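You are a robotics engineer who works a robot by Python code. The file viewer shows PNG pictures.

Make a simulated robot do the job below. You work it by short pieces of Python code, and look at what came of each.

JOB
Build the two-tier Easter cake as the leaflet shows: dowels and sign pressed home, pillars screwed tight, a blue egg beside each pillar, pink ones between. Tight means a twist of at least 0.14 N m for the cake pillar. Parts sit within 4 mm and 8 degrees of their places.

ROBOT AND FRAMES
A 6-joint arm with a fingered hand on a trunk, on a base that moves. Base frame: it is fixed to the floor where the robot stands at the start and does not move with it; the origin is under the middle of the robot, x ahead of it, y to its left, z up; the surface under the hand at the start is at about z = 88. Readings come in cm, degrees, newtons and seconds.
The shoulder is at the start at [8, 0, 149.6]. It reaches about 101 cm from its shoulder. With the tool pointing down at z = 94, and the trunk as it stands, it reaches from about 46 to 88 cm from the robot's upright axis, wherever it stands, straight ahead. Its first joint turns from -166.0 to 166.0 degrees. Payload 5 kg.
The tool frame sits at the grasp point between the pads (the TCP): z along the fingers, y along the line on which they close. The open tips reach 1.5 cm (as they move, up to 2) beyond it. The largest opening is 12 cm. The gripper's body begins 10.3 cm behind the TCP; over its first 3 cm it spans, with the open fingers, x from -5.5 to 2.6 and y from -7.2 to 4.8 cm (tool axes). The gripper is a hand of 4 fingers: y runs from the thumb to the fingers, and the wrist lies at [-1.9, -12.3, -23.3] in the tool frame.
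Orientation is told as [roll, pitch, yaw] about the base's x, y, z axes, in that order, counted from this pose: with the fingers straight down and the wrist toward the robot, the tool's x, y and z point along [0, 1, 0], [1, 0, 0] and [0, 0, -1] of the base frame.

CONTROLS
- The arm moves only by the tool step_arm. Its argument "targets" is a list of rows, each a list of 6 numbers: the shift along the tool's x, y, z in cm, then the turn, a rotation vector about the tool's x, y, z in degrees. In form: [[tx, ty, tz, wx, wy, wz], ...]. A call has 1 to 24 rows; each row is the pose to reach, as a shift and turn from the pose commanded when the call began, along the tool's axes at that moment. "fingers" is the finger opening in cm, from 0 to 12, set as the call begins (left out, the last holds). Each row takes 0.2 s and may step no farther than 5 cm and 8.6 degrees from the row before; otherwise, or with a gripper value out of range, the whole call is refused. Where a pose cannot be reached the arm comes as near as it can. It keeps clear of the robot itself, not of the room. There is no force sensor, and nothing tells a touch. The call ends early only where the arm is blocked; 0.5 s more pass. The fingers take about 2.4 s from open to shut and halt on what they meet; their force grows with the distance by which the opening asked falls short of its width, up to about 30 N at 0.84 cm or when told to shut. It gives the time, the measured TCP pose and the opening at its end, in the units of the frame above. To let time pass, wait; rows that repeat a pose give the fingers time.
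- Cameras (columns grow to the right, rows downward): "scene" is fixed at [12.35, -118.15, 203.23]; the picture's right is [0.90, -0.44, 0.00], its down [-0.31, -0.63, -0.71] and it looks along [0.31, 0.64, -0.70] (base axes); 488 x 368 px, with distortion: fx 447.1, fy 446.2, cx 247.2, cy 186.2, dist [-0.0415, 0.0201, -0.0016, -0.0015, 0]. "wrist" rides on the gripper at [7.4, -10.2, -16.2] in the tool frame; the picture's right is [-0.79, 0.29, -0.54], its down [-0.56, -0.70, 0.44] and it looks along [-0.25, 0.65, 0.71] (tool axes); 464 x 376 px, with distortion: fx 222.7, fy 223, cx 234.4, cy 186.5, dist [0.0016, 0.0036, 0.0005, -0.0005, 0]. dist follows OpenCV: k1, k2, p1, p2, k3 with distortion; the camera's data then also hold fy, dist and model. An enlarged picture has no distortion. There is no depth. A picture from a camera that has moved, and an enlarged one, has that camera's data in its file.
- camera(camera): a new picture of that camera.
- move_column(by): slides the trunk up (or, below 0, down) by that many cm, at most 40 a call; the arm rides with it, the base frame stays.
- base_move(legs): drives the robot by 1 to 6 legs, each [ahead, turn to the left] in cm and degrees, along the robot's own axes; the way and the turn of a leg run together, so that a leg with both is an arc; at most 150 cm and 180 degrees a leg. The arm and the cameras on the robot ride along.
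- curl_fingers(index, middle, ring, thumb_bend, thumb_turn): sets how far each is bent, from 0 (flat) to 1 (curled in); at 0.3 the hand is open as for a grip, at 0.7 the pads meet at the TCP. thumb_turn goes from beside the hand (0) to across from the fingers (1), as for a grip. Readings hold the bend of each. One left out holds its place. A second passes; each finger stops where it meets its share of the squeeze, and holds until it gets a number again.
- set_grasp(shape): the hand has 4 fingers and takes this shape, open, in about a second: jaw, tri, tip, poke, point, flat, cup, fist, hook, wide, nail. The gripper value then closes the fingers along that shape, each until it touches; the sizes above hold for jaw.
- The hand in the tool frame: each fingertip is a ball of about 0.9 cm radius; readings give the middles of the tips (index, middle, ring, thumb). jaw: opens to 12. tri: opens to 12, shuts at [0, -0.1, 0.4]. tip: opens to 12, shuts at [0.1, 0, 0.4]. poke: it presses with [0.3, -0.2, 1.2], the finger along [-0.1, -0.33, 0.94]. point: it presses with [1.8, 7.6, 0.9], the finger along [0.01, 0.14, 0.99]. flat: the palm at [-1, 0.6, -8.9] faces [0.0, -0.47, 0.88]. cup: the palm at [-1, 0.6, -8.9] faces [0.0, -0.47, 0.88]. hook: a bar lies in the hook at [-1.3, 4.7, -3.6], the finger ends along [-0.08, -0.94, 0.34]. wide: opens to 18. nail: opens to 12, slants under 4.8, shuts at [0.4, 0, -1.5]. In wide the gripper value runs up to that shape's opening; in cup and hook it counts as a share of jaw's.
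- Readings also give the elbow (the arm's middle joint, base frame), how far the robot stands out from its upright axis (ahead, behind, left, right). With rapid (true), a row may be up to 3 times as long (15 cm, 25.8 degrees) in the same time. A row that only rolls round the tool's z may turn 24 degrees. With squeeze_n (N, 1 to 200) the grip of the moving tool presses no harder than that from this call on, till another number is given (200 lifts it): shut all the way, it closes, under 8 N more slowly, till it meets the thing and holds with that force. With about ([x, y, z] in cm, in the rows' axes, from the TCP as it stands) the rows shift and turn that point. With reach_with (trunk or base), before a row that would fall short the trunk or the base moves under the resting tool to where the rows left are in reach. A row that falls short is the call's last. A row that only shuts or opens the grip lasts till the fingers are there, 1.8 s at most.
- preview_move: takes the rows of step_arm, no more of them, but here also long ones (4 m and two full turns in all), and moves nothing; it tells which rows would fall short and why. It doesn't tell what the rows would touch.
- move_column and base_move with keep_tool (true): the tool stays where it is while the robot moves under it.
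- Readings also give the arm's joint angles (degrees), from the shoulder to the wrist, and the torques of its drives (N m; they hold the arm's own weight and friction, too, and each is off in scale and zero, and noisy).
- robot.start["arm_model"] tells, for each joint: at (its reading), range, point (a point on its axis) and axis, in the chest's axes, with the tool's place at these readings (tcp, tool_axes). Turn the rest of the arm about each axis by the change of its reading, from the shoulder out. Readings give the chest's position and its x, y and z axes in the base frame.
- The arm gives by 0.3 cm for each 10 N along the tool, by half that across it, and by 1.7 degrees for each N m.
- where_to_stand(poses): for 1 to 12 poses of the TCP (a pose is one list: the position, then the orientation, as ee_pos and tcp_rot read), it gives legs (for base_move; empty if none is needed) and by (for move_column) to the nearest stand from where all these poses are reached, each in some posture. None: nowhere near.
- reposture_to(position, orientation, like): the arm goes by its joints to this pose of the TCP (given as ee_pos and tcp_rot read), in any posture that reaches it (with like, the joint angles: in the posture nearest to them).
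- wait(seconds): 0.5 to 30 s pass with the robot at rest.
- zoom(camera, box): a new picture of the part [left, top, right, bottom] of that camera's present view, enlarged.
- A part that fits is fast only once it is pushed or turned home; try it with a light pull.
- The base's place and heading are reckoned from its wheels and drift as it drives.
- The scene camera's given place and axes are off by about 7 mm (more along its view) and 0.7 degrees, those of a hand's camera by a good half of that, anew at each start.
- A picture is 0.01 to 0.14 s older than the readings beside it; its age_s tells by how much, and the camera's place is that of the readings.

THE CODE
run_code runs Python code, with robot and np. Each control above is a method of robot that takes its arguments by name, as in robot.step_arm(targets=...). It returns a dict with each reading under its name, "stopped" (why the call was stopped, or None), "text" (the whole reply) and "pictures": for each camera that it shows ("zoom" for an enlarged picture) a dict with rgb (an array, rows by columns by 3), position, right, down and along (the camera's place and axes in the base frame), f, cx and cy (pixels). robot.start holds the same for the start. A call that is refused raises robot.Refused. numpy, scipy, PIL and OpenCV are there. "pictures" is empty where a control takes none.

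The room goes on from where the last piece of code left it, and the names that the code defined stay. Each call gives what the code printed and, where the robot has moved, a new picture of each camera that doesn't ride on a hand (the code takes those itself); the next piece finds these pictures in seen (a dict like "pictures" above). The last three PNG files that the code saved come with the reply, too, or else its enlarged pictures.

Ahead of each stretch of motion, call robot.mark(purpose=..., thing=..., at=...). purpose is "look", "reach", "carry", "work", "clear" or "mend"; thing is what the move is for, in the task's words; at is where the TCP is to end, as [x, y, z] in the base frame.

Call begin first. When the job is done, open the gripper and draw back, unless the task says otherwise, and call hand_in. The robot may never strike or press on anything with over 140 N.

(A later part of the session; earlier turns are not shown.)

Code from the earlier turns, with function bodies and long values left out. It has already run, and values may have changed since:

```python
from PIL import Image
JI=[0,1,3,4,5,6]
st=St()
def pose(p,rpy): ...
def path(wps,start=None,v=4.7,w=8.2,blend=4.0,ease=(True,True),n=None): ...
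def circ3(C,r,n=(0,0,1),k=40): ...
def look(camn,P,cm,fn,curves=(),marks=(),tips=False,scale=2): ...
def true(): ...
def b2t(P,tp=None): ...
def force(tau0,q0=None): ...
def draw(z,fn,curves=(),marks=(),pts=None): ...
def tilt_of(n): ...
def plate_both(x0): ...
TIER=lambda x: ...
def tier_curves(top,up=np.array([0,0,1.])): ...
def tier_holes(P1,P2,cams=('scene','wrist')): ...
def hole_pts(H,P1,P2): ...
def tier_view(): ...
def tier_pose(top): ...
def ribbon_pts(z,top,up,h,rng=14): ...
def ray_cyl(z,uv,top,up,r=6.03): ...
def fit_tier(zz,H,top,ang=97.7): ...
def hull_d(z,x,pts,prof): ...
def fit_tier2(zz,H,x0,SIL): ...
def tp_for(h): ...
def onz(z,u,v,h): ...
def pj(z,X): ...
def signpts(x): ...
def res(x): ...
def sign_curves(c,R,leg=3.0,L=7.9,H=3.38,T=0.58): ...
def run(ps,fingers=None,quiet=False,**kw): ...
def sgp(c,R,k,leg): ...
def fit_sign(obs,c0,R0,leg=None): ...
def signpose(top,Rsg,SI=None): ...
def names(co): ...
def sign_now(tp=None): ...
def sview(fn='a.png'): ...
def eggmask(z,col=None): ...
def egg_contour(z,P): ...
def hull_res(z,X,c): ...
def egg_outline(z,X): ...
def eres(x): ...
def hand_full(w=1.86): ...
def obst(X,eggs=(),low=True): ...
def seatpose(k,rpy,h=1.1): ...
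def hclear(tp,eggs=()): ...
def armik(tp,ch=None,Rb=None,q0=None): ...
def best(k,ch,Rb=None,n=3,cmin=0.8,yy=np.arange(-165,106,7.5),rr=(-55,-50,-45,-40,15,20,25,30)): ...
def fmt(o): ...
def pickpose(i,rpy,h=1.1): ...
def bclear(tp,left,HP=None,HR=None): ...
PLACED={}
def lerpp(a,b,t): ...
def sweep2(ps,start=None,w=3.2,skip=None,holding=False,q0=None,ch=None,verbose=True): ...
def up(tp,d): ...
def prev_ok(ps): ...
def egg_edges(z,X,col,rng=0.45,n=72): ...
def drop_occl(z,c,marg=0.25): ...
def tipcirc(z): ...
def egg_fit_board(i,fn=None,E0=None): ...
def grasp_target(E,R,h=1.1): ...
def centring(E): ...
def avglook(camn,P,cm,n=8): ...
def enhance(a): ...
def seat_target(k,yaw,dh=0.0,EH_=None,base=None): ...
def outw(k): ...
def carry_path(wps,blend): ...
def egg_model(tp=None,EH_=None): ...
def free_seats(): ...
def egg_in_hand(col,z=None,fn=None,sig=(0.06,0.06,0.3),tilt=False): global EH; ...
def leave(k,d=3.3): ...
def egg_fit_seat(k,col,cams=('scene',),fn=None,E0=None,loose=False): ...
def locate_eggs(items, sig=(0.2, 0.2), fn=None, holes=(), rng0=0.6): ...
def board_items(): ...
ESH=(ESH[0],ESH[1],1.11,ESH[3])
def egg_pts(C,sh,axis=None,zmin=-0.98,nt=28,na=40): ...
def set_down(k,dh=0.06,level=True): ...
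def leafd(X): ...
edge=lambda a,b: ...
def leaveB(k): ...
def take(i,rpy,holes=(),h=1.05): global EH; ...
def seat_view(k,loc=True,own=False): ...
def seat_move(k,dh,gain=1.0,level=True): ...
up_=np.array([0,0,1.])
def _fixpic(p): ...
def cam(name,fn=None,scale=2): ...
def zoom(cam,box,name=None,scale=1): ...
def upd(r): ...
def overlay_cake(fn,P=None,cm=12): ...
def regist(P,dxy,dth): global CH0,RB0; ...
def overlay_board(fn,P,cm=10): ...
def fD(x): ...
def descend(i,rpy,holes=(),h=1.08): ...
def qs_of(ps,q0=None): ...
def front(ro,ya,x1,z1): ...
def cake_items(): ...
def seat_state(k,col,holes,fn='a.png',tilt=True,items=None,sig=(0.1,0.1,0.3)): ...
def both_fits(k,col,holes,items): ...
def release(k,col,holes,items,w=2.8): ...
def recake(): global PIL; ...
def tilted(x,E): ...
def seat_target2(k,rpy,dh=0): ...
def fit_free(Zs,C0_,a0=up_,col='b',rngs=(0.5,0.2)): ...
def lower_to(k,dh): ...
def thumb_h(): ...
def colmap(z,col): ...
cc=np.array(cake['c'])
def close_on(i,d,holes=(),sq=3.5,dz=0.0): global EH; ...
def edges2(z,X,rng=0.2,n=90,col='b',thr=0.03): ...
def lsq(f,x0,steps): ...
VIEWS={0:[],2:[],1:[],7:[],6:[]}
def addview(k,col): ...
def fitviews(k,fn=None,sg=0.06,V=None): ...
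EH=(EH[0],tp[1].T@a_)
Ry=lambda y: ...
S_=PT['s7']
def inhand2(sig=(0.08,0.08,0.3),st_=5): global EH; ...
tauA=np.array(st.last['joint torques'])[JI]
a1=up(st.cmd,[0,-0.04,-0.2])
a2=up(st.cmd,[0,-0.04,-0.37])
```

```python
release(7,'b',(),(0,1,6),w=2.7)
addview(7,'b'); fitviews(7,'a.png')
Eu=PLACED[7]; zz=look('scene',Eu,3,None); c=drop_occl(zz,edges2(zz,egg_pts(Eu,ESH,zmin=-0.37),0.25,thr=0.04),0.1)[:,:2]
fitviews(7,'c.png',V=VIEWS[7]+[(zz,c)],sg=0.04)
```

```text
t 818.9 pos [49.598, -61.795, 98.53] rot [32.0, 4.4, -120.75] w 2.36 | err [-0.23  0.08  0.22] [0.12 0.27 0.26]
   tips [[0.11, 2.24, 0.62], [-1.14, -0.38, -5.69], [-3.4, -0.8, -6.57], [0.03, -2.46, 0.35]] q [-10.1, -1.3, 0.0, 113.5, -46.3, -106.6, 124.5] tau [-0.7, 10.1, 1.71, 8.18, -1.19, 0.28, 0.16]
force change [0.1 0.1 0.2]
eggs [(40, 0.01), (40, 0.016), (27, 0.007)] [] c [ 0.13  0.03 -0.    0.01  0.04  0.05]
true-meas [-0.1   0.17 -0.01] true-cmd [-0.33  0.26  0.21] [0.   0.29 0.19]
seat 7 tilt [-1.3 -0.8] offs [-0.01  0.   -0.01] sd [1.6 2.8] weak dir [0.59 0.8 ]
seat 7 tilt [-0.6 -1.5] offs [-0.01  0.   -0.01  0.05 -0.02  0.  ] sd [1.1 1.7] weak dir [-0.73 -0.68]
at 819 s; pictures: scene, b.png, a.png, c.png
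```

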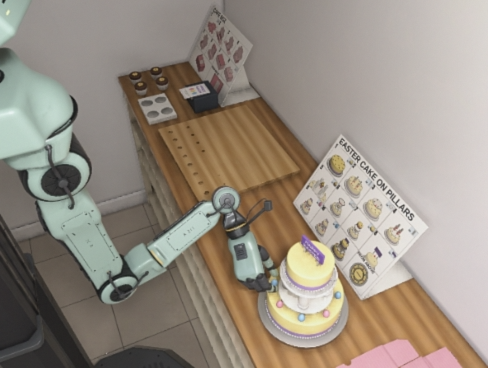

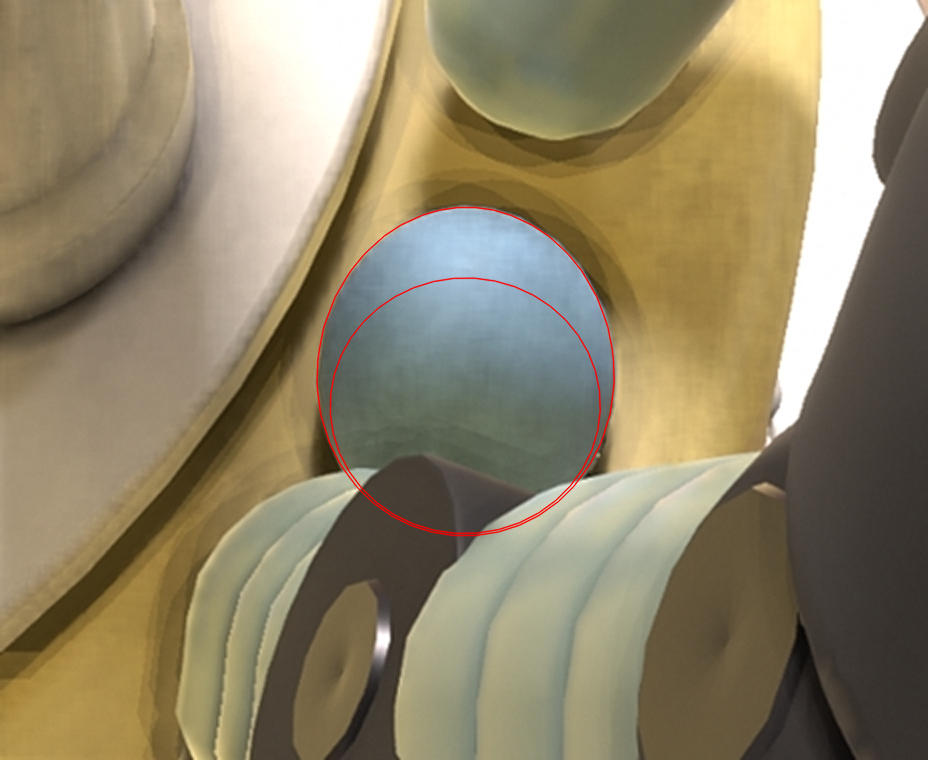

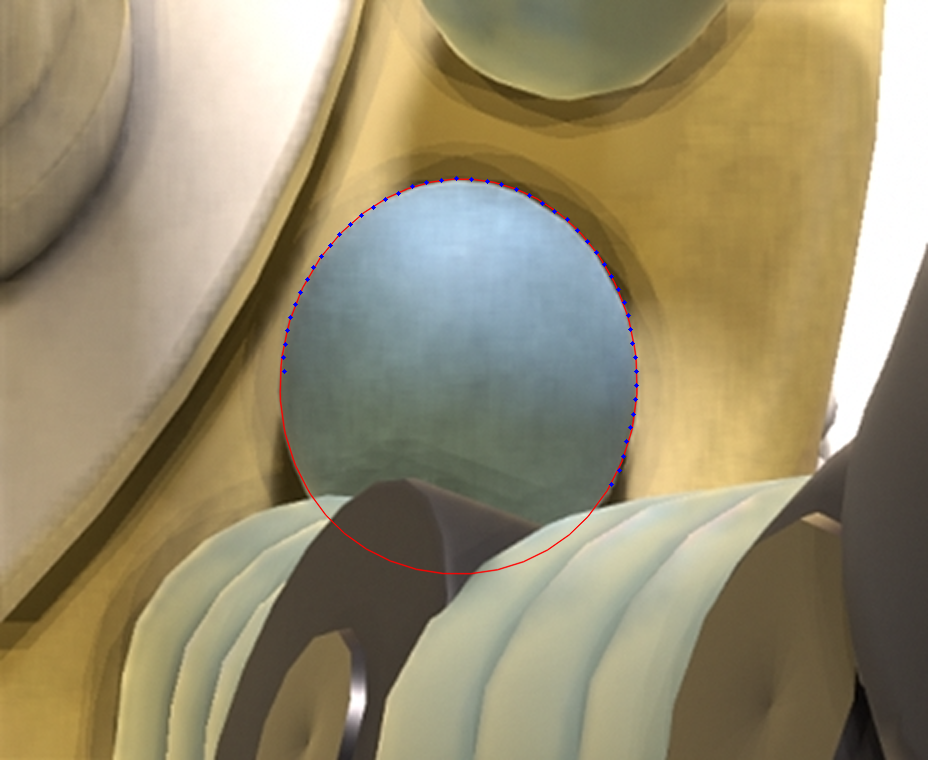

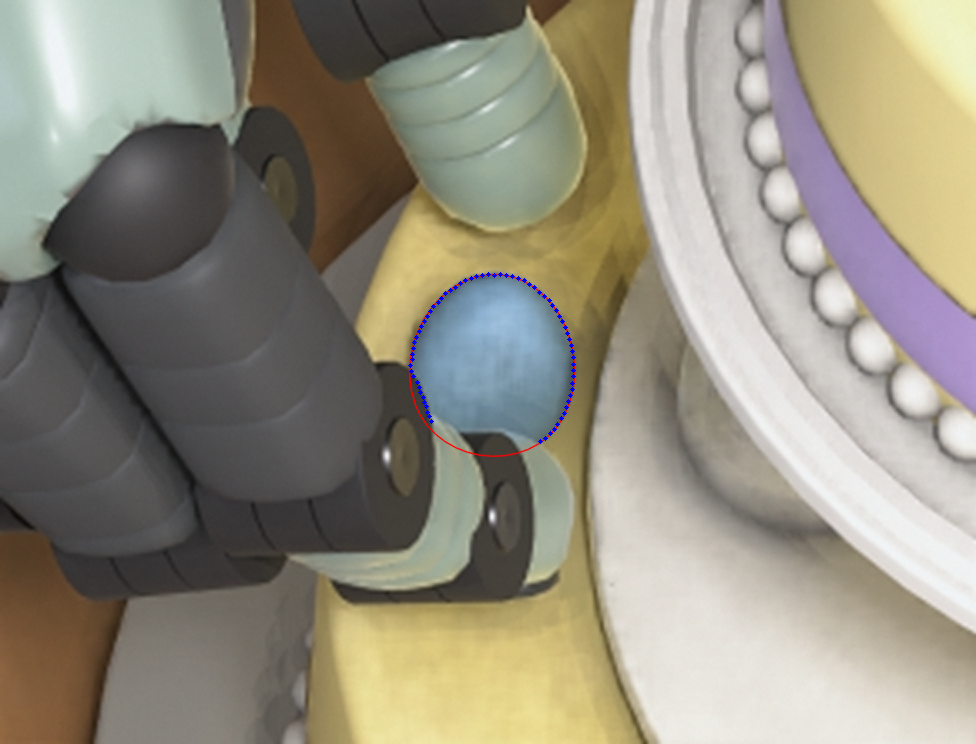

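```python
p0,w1=leave(7)
w1=(w1[0],Ry(-114))
end=pose([50,-36,108],[15,-8,-62])
ps=p0+path([w1,pose([47,-48,104.5],[26,-2,-86]),end],start=p0[-1],ease=(False,True),blend=[2.5,5])
o,q=sweep2(ps,w=2.7); print(o[:,0].round(1),o[:,3].round(0),qs_of(ps)[:,1].min(),prev_ok(ps))
o2,q=sweep2(ps[5:],start=ps[4],w=9); print(o2[:,0].round(1))
```

```text
rows 11 cake 0.1@0 board 99.0@0 ikerr 0.01 margin 2@10 arm 14.1 maxdq 8 elbow z 109 q [ -43.    6.  123.  -53. -113.   77.]
every row is in reach
[ 0.1  0.3  0.9  2.9  4.6  6.6  8.4 10.6 13.4 16.5 18.8] [8. 7. 7. 7. 6. 6. 5. 4. 3. 2. 2.] -6.641996950268721 True
rows 6 cake 4.8@0 board 99.0@0 ikerr 0.00 margin 2@5 arm 26.3 maxdq 21 elbow z 109 q [ -43.    6.  123.  -53. -113.   77.]
[ 4.8  6.1  7.9 10.6 13.7 16.1]
at 819 s; pictures: scene
```

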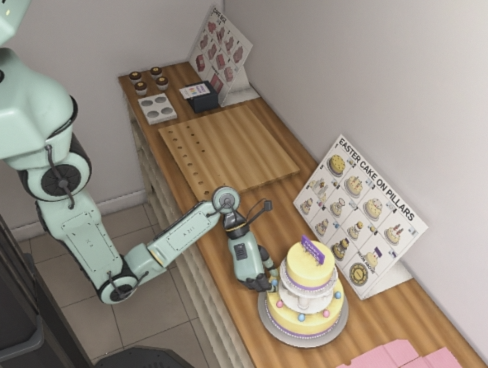

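```python
end=pose([50,-36,107],[20,-4,-55])
ps=p0+path([w1,pose([47,-48,104.0],[27,-1,-83]),end],start=p0[-1],ease=(False,True),blend=[2.5,5])
o,q=sweep2(ps,w=2.7); ok=prev_ok(ps)
if ok and o[:,3].min()>3:
    robot.mark(purpose='clear',thing='Easter cake',at=end[0].tolist())
    run(ps[:5],quiet=True); run(ps[5:]+[ps[-1]],fingers=9,squeeze_n=200)
    locate_eggs([it for it,kk in zip(cake_items(),PLACED) if kk in (0,1,7)],holes=(),rng0=0.9,sig=(0.25,0.15),EW_=1.5)
    C0=np.r_[cc[:2],104]
    look('wrist',C0,19,'a.png'); look('scene',C0,17,'b.png')
    for k,col in ((3,'b'),(4,'p'),(5,'b'),(6,'p'),(7,'b')): egg_fit_seat(k,col)
    zl=zoom('scene',[285,125,435,305]) if False else None
```

```text
rows 12 cake 0.1@0 board 99.0@0 ikerr 0.01 margin 7@1 arm 14.1 maxdq 8 elbow z 109 q [ -39.    1.  129.  -43. -104.   77.]
every row is in reach
t 822.4 pos [50.03, -35.928, 107.14] rot [20.2, -4.2, -54.95] w 9.04 | err [0.03 0.07 0.14] [-0.05 -0.28  0.06]
   tips [[0.0, 5.33, 0.51], [-1.09, -0.47, -5.63], [-3.31, -0.9, -6.64], [0.02, -5.45, 0.25]] q [-39.3, 0.6, 0.0, 128.6, -43.3, -104.5, 77.3] tau [0.01, 10.71, 1.49, 8.06, -0.89, 1.01, 0.16]
nothing seen
seat 3 offset [ 0.   -0.01 -0.01] tilt [ 0.2 -0.7] [72]
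seat 4 offset [ 0.02 -0.04 -0.01] tilt [ 1.3 -0.5] [72]
seat 5 offset [ 0.02 -0.05 -0.02] tilt [ 1.9 -0.2] [72]
seat 6 offset [ 0.04 -0.02  0.  ] tilt [ 2.4 -0.6] [72]
seat 7 offset [ 0.03 -0.02 -0.01] tilt [ 1.8 -0.6] [72]
at 822 s; pictures: scene, a.png, b.png
```

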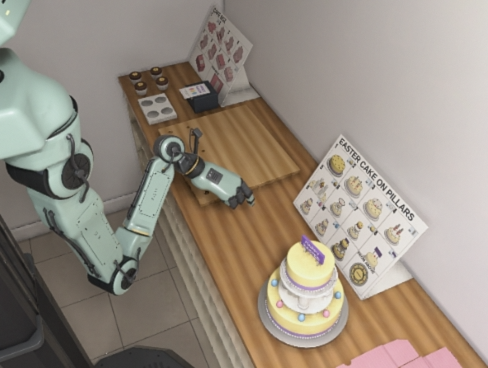

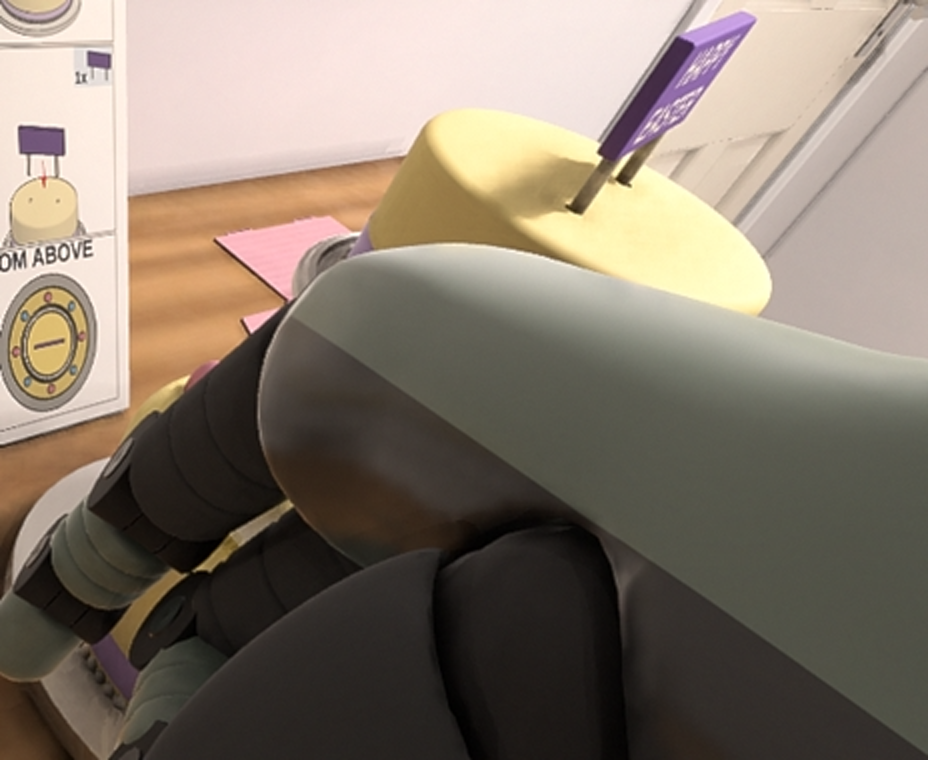

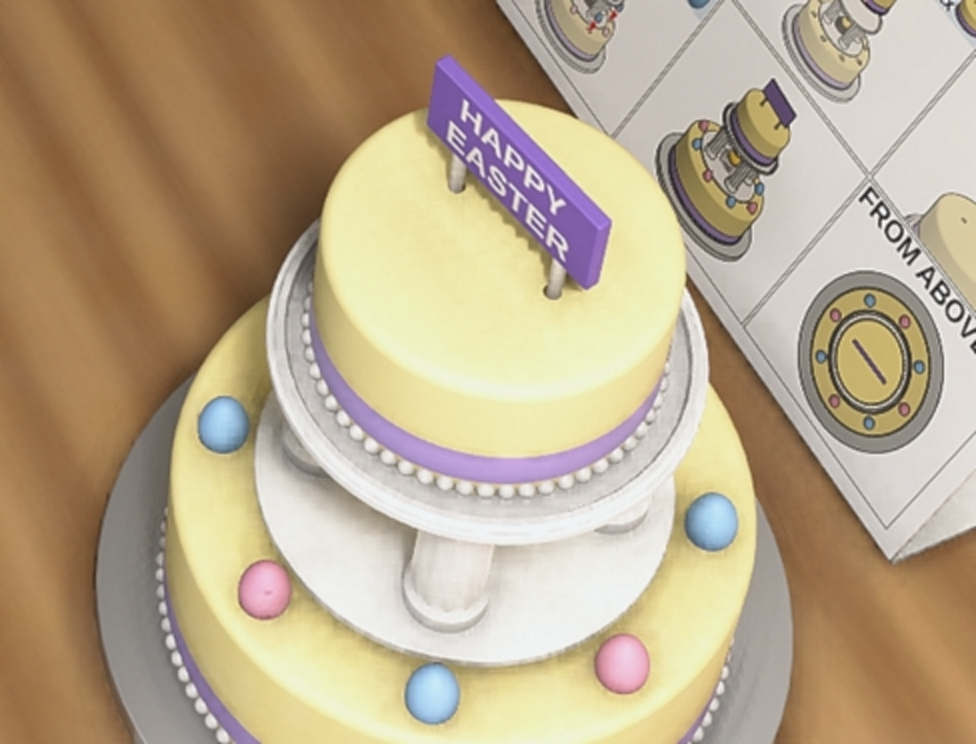

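```python
r=robot.zoom(camera='scene',box=[245,125,440,355]); Image.fromarray(r['pictures']['zoom']['rgb']).resize((900,int(900*r['pictures']['zoom']['rgb'].shape[0]/r['pictures']['zoom']['rgb'].shape[1])),Image.LANCZOS).save('a.png')
r=robot.zoom(camera='scene',box=[288,128,434,304]); im=r['pictures']['zoom']['rgb']; Image.fromarray(im).resize((im.shape[1]*3,im.shape[0]*3),Image.LANCZOS).rotate(35,expand=False).save('b.png')
a=robot.start['pictures']['scene']['rgb']; b=robot.camera(camera='scene')['pictures']['scene']['rgb']
Image.fromarray(np.hstack([a,b])).resize((1464,552),Image.LANCZOS).save('c.png')
```

```text
at 822 s; pictures: a.png, b.png, c.png
```

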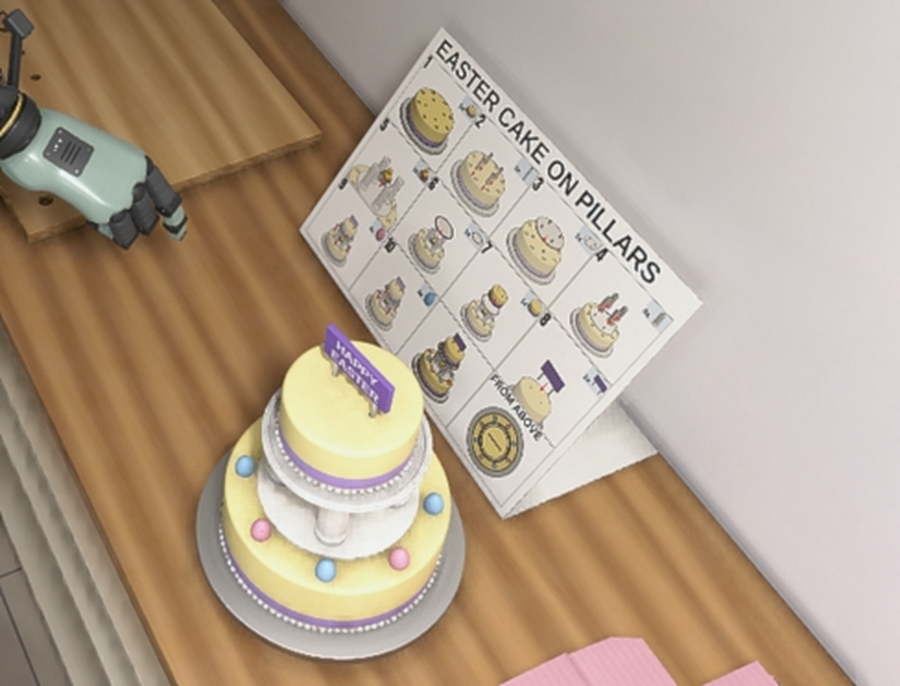

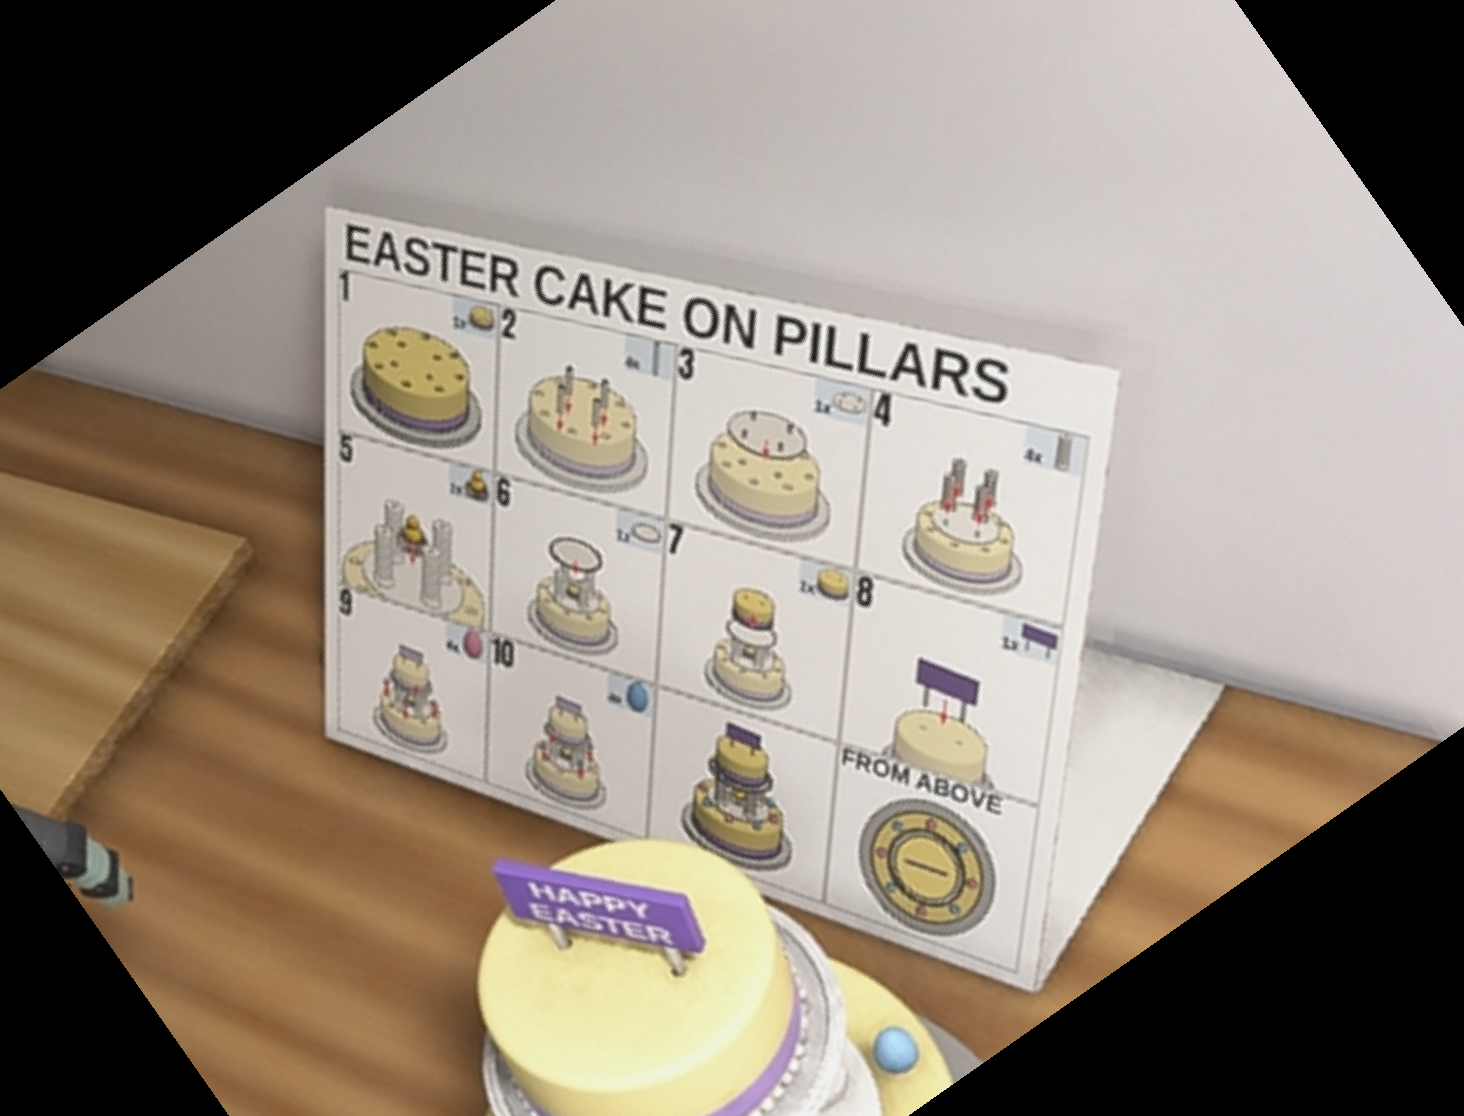

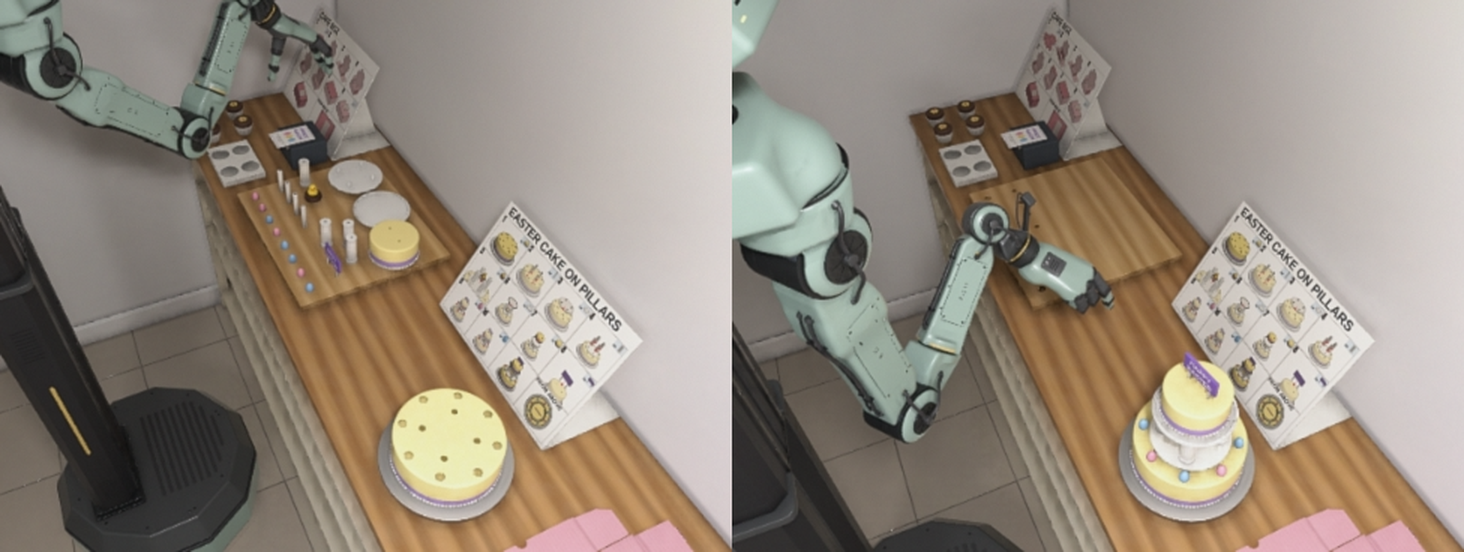

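Request:
hand_in()

```text
Handed in.
```

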